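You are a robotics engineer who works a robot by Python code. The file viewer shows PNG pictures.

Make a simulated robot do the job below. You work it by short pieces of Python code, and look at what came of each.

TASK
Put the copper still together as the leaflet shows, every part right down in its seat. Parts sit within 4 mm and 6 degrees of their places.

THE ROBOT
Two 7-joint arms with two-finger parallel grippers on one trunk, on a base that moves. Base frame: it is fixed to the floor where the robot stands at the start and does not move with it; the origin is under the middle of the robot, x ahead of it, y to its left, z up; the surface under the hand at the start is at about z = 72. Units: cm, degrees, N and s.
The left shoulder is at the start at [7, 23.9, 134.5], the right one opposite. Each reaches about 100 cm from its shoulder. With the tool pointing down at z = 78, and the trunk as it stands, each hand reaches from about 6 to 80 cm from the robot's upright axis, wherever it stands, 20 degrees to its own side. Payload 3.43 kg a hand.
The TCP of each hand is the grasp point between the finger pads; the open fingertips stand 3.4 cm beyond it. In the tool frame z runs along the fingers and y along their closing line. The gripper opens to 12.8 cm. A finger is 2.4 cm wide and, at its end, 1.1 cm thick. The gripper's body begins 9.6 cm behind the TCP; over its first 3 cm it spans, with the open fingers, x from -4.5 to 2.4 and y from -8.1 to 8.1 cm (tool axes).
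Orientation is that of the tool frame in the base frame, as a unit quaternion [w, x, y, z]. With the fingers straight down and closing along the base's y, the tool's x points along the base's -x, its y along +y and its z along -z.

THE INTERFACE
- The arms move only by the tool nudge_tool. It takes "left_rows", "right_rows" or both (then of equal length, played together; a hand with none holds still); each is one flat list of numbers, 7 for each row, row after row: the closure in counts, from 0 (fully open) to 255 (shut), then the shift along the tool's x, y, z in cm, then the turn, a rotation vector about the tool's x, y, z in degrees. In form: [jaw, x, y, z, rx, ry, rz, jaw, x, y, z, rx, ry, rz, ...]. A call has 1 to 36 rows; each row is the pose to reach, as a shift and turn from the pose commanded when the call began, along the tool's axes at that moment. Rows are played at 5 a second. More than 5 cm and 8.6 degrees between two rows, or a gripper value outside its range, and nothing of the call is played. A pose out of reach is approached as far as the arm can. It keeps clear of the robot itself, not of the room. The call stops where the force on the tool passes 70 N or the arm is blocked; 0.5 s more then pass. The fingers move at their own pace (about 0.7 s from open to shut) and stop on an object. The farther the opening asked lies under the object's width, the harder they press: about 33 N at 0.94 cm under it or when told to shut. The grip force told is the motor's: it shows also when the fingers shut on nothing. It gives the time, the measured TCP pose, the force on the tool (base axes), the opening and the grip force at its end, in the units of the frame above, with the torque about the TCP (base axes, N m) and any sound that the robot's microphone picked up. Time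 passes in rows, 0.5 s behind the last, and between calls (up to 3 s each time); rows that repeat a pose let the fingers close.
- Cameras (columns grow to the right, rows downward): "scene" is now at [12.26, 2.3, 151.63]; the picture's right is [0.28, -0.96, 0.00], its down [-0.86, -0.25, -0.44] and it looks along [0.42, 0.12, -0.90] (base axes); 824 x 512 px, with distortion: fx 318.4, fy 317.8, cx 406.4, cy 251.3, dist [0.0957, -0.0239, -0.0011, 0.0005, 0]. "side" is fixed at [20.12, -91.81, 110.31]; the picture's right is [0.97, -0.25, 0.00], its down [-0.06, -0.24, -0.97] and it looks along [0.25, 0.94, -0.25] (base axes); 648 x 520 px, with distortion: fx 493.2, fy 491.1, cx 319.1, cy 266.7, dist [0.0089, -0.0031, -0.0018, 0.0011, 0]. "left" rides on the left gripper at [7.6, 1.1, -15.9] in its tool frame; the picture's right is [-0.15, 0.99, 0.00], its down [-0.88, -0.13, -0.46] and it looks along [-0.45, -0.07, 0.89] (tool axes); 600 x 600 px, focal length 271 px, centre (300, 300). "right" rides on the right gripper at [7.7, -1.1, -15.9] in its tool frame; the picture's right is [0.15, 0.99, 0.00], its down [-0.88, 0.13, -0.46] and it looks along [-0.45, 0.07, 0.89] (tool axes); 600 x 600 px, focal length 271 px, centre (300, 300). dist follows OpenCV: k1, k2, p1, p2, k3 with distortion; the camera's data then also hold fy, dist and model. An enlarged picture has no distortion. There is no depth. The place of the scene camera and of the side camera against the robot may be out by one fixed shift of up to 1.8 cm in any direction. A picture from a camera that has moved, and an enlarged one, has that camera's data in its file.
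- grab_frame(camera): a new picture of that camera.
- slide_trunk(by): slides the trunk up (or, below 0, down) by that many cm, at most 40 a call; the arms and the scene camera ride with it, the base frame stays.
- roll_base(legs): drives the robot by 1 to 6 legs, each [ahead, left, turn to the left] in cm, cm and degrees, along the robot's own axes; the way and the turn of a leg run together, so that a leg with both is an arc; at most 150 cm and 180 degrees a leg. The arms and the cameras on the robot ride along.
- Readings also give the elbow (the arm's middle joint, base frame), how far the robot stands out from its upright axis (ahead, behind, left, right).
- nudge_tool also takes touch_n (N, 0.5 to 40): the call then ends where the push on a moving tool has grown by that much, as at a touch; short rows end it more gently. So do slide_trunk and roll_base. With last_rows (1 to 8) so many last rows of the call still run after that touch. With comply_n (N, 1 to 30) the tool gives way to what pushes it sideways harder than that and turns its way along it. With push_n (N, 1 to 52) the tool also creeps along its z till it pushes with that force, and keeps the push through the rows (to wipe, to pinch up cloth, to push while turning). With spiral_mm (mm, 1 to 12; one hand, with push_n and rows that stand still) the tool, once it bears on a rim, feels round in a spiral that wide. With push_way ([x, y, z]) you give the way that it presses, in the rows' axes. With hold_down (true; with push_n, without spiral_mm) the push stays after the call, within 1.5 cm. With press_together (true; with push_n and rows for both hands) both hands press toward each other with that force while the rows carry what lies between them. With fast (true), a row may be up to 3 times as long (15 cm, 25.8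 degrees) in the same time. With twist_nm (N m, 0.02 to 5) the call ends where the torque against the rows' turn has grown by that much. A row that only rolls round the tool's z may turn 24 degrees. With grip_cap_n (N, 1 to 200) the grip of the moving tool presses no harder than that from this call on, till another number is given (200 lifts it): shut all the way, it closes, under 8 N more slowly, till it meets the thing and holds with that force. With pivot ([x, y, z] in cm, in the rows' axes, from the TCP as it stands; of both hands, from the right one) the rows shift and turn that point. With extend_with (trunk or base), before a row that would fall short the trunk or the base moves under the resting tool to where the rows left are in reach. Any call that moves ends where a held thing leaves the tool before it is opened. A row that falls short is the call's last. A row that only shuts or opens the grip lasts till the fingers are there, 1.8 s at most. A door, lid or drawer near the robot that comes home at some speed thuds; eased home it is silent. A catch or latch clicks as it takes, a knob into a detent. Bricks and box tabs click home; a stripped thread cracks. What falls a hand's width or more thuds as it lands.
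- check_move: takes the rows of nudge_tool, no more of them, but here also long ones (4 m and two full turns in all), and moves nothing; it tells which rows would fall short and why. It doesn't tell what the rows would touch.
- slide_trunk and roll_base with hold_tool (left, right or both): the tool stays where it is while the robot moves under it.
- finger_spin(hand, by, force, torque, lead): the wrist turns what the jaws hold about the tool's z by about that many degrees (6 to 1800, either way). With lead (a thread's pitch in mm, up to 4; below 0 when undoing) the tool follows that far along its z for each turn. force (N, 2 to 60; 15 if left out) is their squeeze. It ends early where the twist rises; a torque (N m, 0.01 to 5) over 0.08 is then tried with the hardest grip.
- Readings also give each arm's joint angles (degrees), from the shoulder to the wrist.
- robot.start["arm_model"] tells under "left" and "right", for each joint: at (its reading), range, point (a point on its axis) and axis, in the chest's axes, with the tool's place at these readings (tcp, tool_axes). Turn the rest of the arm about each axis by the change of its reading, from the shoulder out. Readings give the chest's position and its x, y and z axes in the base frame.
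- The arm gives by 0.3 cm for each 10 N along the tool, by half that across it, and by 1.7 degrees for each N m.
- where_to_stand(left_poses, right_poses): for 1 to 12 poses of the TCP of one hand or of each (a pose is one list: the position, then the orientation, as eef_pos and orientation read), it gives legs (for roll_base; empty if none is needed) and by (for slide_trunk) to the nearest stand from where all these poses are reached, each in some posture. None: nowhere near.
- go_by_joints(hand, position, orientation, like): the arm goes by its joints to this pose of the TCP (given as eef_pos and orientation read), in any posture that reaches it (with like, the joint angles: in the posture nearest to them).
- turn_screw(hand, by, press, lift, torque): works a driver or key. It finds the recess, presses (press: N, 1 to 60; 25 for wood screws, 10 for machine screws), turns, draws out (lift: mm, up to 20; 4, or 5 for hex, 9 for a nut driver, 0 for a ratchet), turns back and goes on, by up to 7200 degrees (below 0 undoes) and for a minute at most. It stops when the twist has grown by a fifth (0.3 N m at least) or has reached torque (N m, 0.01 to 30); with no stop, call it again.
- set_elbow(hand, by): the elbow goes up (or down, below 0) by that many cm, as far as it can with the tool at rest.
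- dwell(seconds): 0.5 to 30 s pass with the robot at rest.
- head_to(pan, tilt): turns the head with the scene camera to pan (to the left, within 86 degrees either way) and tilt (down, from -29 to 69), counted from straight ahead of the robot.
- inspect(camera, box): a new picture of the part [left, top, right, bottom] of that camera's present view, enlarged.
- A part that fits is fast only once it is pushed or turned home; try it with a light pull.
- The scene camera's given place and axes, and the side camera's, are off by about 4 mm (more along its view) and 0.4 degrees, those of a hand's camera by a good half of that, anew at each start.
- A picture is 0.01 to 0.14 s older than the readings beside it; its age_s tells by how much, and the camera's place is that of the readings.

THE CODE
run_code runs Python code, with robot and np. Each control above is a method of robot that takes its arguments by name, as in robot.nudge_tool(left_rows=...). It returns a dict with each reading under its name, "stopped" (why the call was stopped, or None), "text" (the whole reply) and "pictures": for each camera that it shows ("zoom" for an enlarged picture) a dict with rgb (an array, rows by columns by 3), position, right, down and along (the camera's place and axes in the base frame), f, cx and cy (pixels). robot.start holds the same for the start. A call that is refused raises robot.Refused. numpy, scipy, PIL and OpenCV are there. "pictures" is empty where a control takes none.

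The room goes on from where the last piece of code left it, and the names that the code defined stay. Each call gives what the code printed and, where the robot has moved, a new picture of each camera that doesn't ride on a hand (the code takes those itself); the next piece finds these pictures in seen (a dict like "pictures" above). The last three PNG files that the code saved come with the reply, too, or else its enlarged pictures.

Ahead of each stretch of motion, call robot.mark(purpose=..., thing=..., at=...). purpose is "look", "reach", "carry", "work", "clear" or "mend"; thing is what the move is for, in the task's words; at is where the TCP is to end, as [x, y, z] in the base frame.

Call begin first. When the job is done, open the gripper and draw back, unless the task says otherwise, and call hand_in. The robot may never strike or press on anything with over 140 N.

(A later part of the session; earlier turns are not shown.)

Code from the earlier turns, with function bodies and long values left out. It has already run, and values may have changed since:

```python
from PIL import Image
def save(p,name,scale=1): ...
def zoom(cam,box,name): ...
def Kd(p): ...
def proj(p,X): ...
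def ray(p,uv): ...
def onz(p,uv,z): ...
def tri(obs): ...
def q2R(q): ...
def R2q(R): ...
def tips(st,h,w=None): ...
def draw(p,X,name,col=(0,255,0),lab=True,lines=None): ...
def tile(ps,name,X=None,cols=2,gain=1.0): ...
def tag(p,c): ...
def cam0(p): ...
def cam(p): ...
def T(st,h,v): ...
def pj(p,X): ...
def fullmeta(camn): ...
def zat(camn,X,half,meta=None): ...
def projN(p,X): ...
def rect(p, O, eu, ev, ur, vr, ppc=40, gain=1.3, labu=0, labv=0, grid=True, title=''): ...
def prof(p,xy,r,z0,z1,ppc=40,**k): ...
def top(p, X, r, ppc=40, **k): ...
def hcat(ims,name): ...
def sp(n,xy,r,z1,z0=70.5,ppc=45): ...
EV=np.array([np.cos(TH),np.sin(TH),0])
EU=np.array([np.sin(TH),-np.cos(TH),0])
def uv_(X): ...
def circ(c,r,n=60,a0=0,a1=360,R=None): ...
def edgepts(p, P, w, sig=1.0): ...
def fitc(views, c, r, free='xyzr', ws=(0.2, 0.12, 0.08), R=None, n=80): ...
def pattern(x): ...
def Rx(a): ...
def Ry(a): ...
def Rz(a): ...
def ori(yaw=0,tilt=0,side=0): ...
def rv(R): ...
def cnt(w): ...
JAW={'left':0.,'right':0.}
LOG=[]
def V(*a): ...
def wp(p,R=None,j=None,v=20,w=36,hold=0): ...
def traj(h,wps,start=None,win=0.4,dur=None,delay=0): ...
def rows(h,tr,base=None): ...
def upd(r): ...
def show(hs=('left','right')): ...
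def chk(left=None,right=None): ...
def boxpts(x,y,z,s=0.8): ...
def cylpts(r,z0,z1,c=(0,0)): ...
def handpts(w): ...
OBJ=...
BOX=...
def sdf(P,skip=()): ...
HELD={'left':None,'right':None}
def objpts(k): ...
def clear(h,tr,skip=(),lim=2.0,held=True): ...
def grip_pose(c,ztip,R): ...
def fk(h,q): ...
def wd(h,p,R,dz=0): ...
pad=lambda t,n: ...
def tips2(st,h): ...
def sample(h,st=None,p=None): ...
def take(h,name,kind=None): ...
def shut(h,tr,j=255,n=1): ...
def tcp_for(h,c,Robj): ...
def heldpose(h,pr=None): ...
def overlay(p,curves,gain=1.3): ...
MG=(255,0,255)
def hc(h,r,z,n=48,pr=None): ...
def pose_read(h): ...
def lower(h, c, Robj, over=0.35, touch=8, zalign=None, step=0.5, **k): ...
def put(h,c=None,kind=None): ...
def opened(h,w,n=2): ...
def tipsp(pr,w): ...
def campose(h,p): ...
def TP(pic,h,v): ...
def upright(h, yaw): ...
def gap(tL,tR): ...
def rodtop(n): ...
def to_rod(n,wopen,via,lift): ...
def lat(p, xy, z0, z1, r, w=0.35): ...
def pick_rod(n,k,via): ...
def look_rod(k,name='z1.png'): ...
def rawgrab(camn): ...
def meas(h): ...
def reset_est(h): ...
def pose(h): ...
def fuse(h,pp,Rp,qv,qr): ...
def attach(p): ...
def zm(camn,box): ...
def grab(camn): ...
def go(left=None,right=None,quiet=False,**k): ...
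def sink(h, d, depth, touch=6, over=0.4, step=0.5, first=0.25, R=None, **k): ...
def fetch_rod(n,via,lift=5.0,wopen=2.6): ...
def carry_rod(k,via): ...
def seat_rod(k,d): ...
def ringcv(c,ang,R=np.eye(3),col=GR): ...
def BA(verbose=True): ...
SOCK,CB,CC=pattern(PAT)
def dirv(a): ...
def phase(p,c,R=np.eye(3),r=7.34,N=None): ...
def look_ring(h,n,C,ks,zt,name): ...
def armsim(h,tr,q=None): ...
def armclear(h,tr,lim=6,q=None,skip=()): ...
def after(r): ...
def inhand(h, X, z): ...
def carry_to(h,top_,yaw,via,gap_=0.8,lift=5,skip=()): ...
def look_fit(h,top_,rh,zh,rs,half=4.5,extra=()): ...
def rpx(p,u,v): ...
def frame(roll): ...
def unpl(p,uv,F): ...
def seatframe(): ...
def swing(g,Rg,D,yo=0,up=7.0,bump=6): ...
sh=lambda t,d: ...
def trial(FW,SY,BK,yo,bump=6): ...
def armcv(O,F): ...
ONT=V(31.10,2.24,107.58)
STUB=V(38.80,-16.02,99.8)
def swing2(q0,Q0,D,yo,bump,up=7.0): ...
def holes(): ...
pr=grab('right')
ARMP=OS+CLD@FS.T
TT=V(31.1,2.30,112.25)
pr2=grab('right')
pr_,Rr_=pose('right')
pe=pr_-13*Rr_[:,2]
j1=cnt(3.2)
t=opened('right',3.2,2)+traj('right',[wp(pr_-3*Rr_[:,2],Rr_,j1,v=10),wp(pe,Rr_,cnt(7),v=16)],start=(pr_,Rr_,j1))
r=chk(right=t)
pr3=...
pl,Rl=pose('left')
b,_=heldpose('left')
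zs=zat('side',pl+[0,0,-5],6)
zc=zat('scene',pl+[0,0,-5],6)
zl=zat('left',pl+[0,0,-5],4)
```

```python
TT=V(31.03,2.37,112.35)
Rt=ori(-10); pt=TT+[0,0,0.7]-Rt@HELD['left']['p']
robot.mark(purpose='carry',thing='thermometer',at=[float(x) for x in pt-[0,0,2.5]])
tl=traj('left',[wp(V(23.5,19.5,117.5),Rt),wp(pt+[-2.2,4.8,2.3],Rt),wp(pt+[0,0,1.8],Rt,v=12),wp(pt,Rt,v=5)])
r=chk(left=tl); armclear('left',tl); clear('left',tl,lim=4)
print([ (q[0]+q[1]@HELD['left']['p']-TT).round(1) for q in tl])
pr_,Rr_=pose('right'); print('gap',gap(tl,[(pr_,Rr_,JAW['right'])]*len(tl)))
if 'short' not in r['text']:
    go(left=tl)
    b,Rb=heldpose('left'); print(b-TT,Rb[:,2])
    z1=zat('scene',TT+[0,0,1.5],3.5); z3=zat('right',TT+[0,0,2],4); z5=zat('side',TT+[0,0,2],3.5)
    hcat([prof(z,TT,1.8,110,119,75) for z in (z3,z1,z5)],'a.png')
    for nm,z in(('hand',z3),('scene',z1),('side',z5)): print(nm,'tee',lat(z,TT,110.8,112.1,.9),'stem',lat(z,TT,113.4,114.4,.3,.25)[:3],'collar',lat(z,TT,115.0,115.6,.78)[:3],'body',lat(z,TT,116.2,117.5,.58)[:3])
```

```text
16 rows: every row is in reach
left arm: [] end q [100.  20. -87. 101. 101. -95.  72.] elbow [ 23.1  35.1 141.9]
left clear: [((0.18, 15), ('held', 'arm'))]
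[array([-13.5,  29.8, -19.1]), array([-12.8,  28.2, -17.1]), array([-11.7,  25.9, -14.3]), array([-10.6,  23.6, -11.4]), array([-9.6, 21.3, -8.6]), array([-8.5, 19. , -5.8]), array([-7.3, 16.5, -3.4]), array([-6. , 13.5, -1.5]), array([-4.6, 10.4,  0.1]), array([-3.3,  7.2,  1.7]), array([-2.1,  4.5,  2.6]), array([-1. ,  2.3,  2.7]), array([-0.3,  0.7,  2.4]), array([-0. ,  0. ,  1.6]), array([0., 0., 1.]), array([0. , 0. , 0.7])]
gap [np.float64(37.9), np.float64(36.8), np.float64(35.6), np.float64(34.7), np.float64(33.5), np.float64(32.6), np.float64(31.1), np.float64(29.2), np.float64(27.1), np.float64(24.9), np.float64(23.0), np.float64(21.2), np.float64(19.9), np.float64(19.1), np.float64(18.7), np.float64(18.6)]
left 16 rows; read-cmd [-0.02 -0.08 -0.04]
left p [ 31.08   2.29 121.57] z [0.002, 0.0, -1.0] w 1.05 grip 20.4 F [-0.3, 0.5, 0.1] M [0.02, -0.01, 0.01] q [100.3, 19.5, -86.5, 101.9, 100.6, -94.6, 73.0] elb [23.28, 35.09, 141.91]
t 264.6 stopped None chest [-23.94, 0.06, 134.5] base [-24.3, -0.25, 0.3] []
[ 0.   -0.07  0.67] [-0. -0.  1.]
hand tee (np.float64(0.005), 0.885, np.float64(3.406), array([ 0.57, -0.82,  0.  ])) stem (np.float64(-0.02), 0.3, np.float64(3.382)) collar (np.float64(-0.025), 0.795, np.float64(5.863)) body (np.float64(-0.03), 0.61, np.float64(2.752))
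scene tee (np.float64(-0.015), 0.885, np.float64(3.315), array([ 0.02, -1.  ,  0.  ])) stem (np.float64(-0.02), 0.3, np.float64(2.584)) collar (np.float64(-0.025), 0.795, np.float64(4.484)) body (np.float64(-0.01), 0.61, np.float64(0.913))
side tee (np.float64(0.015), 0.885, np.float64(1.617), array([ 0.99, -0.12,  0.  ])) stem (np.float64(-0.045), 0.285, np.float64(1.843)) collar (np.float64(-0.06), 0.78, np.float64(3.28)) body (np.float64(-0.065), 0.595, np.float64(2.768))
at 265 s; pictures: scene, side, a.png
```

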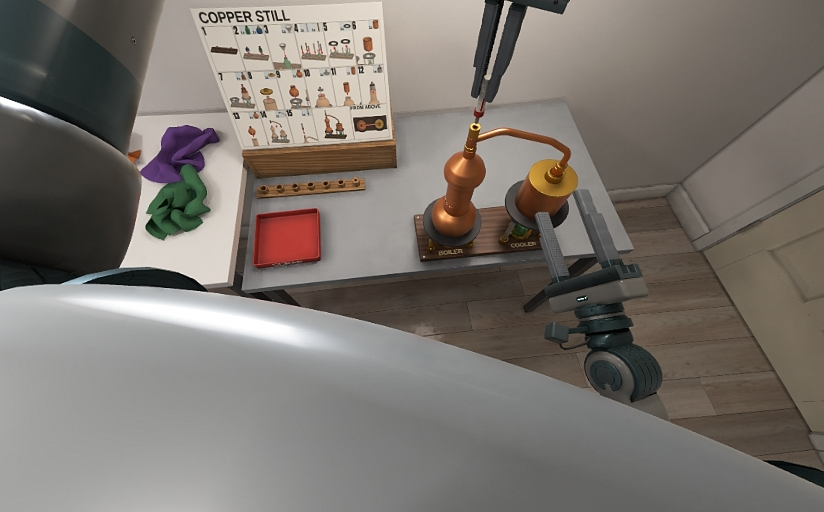

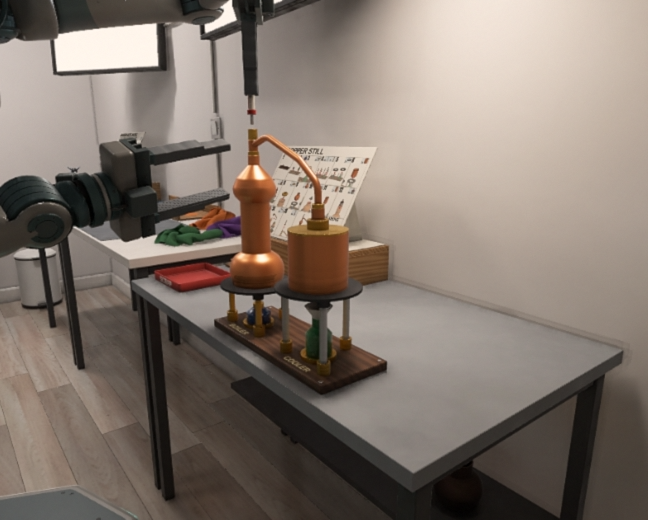

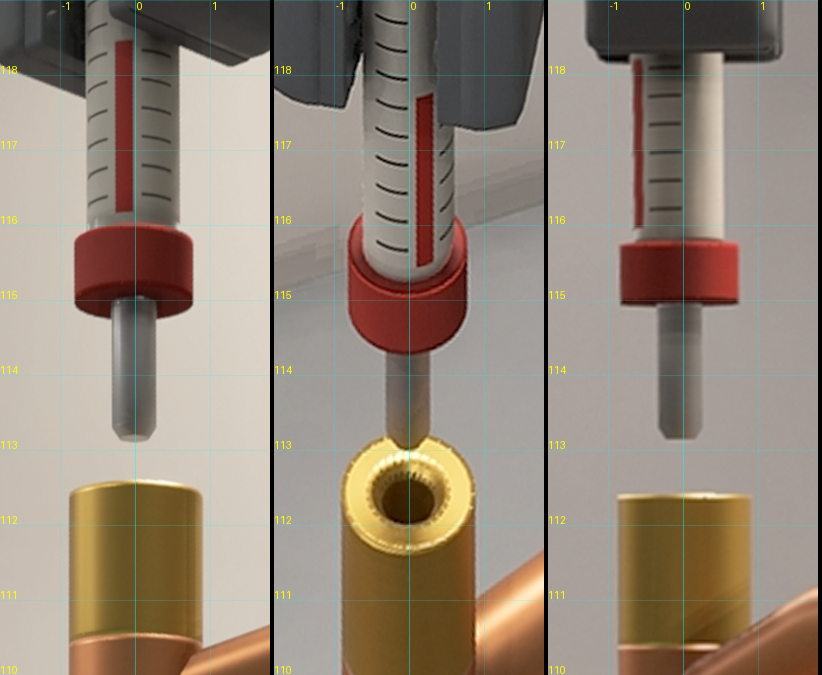

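```python
r=sink('left',(0.055,0.0),2.55,touch=5,over=0.2,step=0.4)
print(r['stopped'])
z1=zat('scene',TT+[0,0,1.5],3.5); z3=zat('right',TT+[0,0,1],4); z5=zat('side',TT+[0,0,1],3.5)
hcat([prof(z,TT,1.8,106.5,116,70) for z in (z3,z1,z5)],'a.png')
```

```text
left 7 rows; read-cmd [-0.09 -0.01  0.22]
left p [ 31.09   2.28 119.03] z [0.002, 0.001, -1.0] w 1.05 grip 20.4 F [-0.9, -0.3, 0.8] M [0.07, 0.01, 0.03] q [98.1, 19.6, -87.6, 102.8, 98.3, -93.3, 73.5] elb [23.8, 35.53, 140.51]
t 266.9 stopped stopped in row 7 (left hand): the force on the tool changed by as much as was asked; the commanded pose now lies on the row's line, as far along as the tool got chest [-23.93, 0.05, 134.49] base [-24.3, -0.25, 0.3] []
went down 2.53 of 2.55
stopped in row 7 (left hand): the force on the tool changed by as much as was asked; the commanded pose now lies on the row's line, as far along as the tool got
at 267 s; pictures: scene, side, a.png
```

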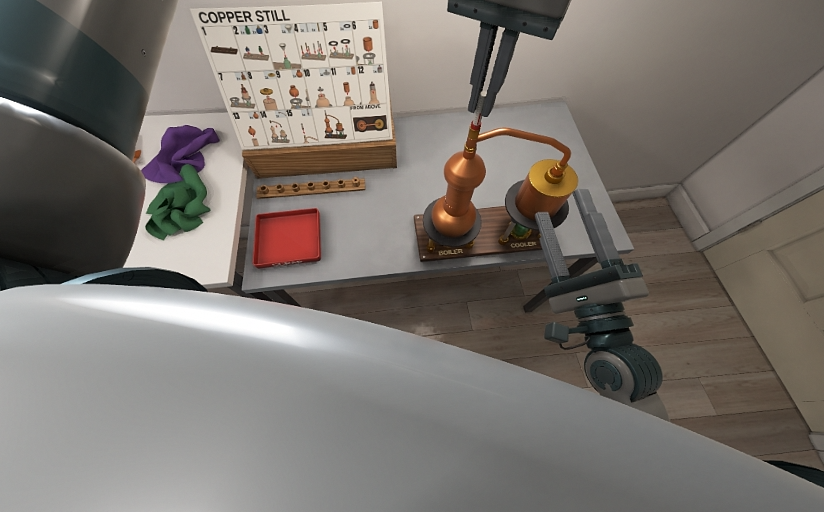

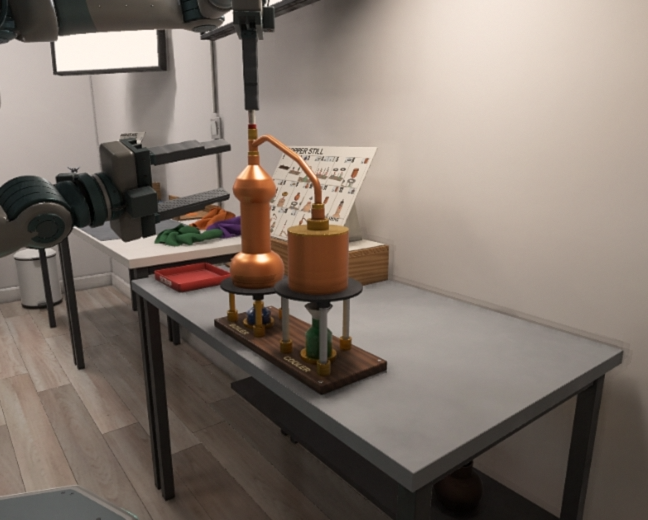

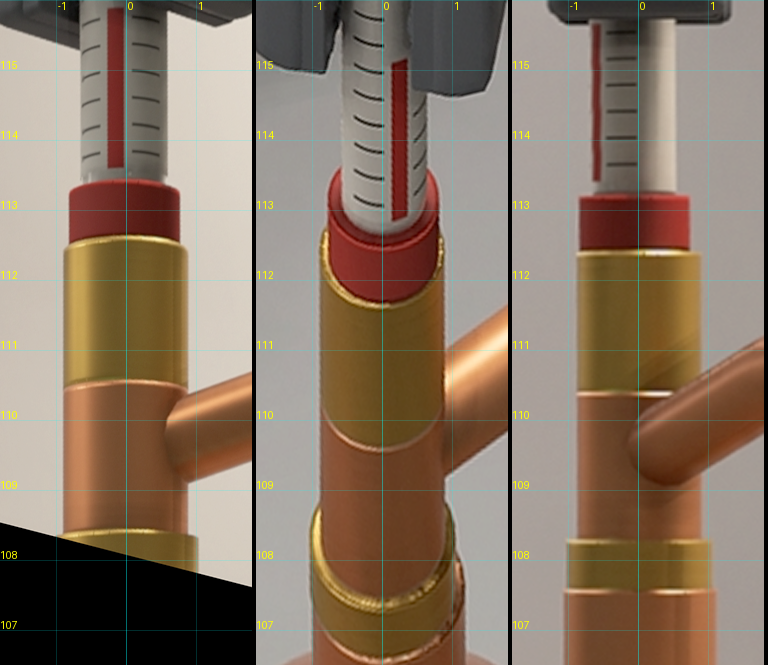

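```python
pl,Rl=pose('left'); OBJ['thermo']=['thermo',V(31.02,2.38,112.4-1.8)]; HELD['left']=None
pe=V(19,19,123.5)
robot.mark(purpose='clear',thing='thermometer',at=[float(x) for x in pe])
j1=cnt(4.0)
t=opened('left',4.0,2)+traj('left',[wp(pl+[0,0,4.6],Rl,cnt(6),v=10),wp(pl+[-3,3,5.2],Rl,cnt(8),v=14),wp(pe,Rl,0,v=20)],start=(pl,Rl,j1))
r=chk(left=t); clear('left',t,lim=3); armclear('left',t)
if 'short' not in r['text']:
    go(left=t)
    za=zm('side',[160,75,420,283]); zb=zm('side',[200,225,420,401]); zc=zm('scene',[370,85,640,253+20])
    hcat([overlay(za,[]),overlay(zb,[])],'a.png'); overlay(zc,[]).save('b.png')
    z1=zat('scene',TT+[0,0,1.5],3.5); z3=zat('right',TT+[0,0,1],7); z5=zat('side',TT+[0,0,1],3.5)
    hcat([prof(z,TT,2.5,104.5,119.5,45) for z in (z3,z1,z5)],'c.png')
```

```text
12 rows: every row is in reach
left clear: [((1.32, 1), ('hand', 'thermo'))]
left arm: [] end q [103.  45. -82. 131. 108. -97.  77.] elbow [ 14.   52.1 142.2]
left 12 rows; read-cmd [ 0.01 -0.09  0.22]
left p [ 19.    18.94 123.66] z [0.001, -0.001, -1.0] w 12.77 grip 0.0 F [-0.1, -0.2, 0.4] M [-0.01, 0.0, 0.03] q [103.4, 45.1, -81.6, 130.7, 108.8, -97.1, 77.3] elb [14.17, 52.0, 142.17]
t 270.9 stopped None chest [-23.97, 0.01, 134.26] base [-24.3, -0.25, 0.3] []
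at 271 s; pictures: scene, side, a.png, b.png, c.png
```

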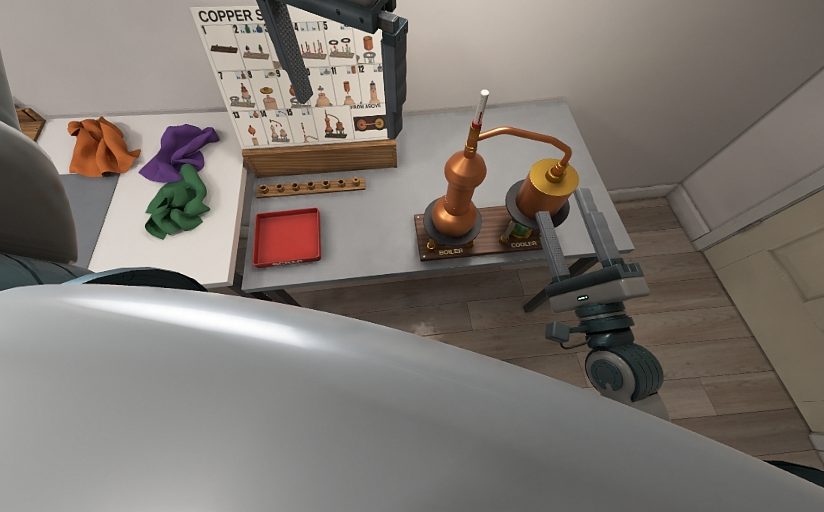

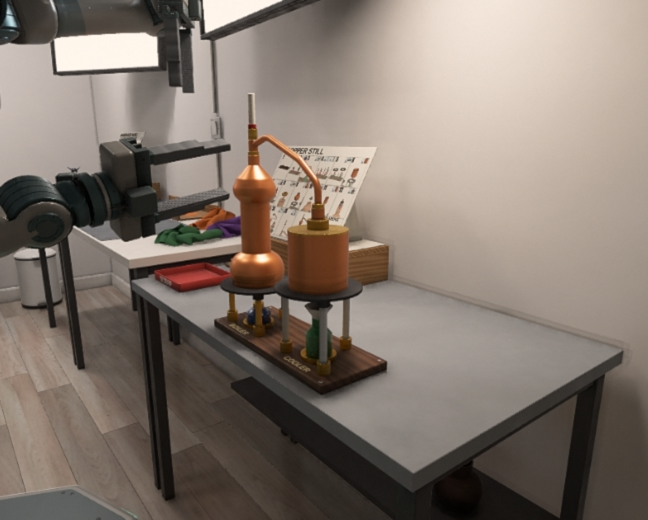

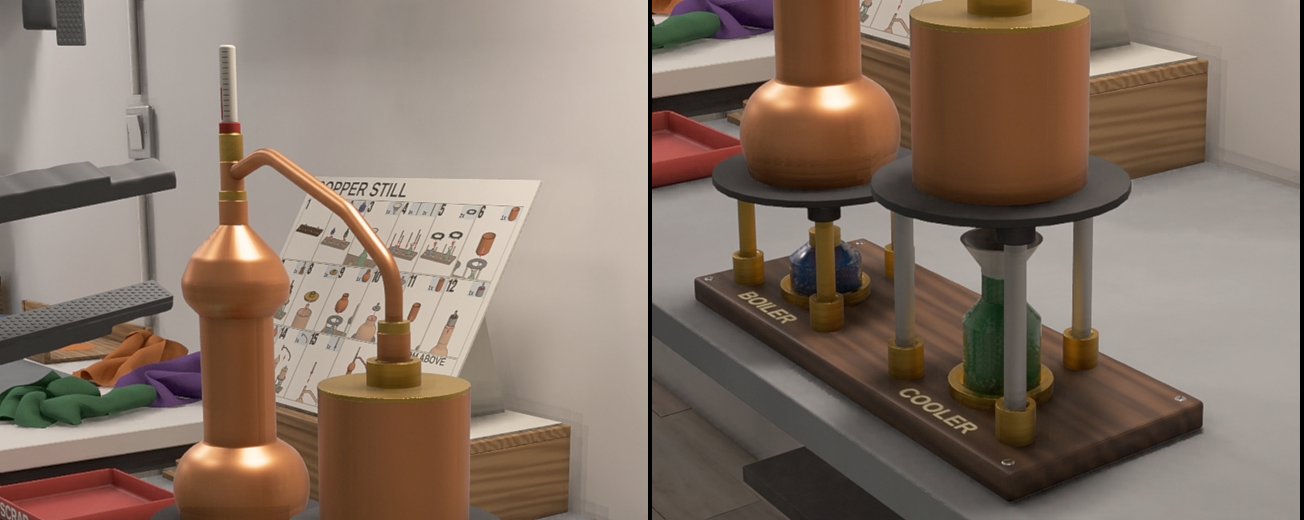

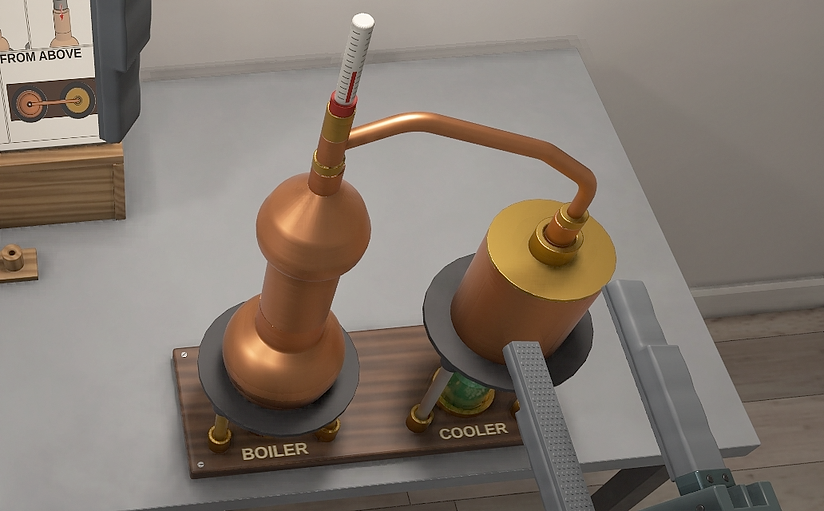

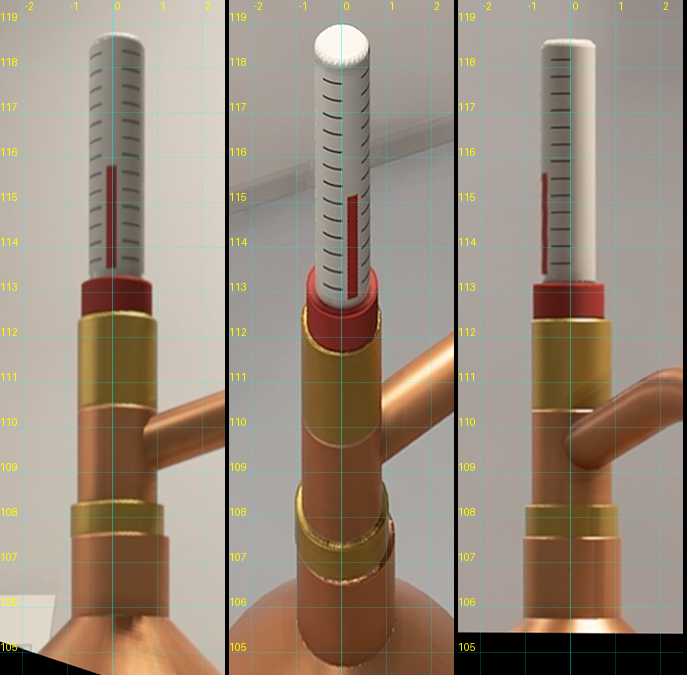

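```python
for h in ('left','right'):
    p,R=pose(h); w=12.8*(1-JAW[h]/255); P=handpts(w)@R.T+p
    d=sdf(P); d['pipe']=np.linalg.norm(P[:,None]-ARMP[None],axis=2).min()-.8
    print(h,round(w,1),sorted([(round(float(v),1),k) for k,v in d.items()])[:3])
pl_=grab('left'); 
zl=zm('scene',[180,5,420,154]); 
hcat([overlay(pl_,[]),overlay(zl,[])],'a.png')
zb_=zat('side',V(31,2.3,84),11); zc_=zat('side',V(38.85,-16.1,87),14)
hcat([prof(zb_,CB,8,72,95,30),prof(zc_,CC,8,72,101,30)],'b.png')
print([l for t in LOG for l in t.split('\n') if 'sound' in l.lower() or 'thud' in l.lower()][-10:])
```

```text
left 12.8 [(14.6, 'thermo'), (16.5, 'pipe'), (19.0, 'onion')]
right 7.0 [(10.2, 'lid'), (10.4, 'can'), (12.0, 'arm')]
[]
at 271 s; pictures: a.png, b.png
```

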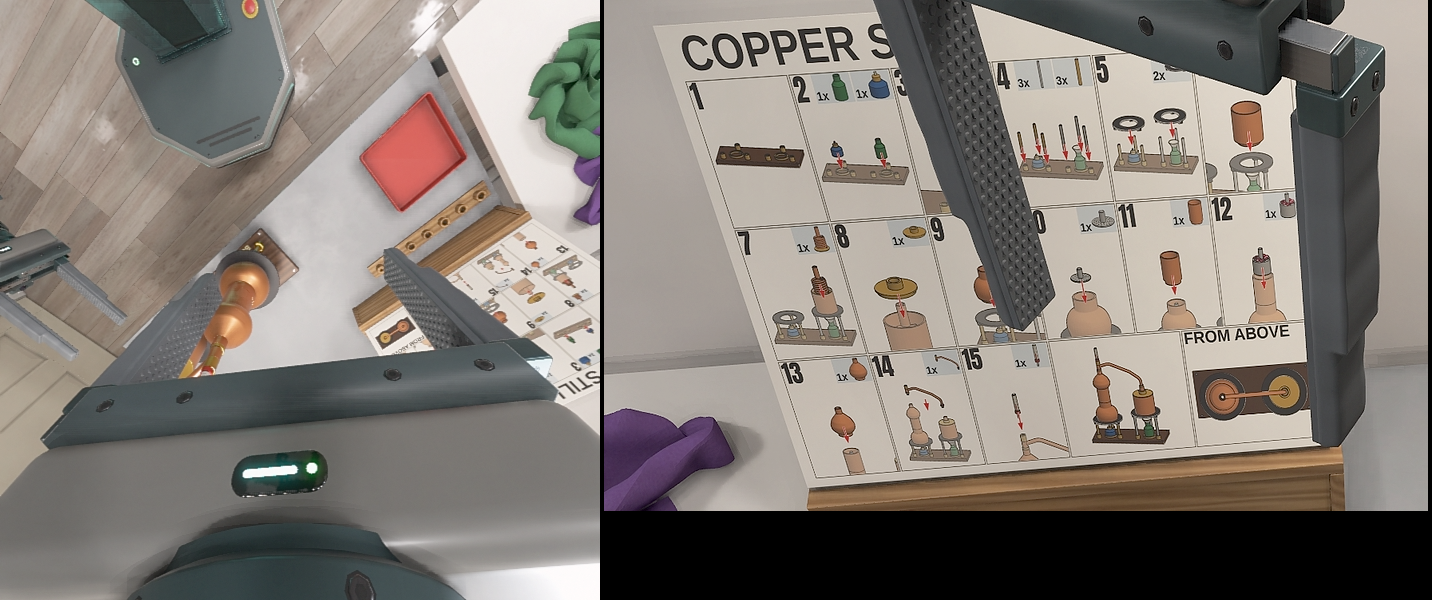

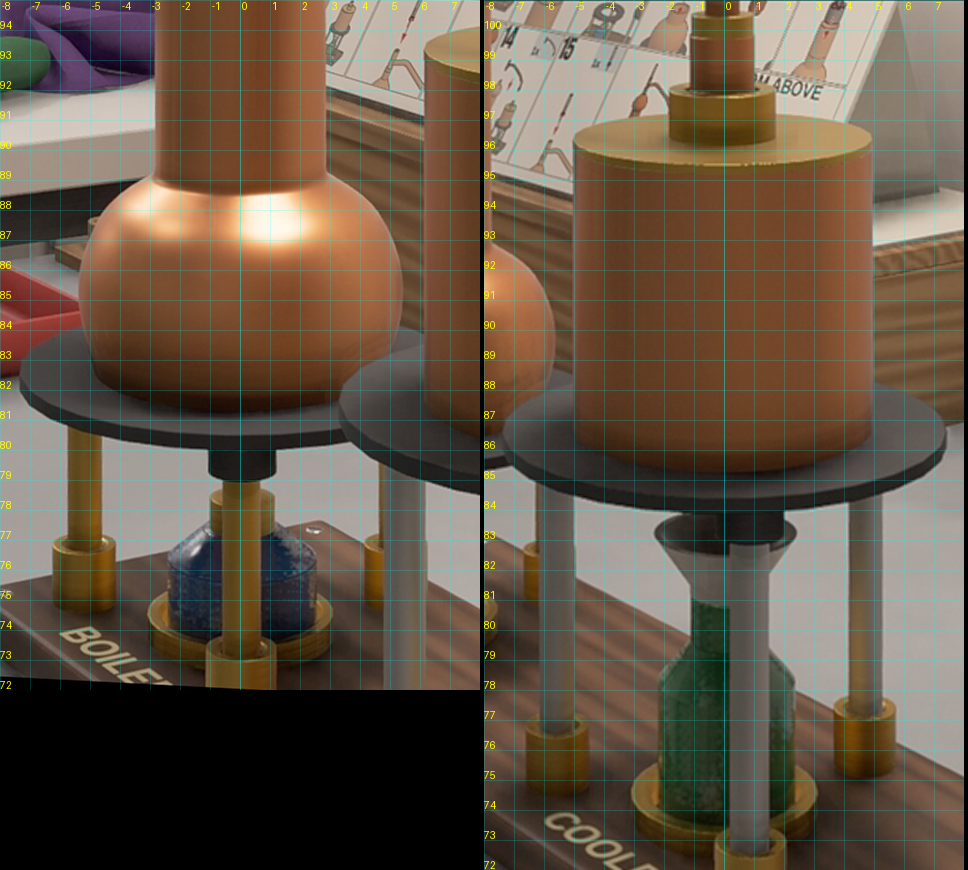

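Request:
hand_in()

```text
Handed in.
```

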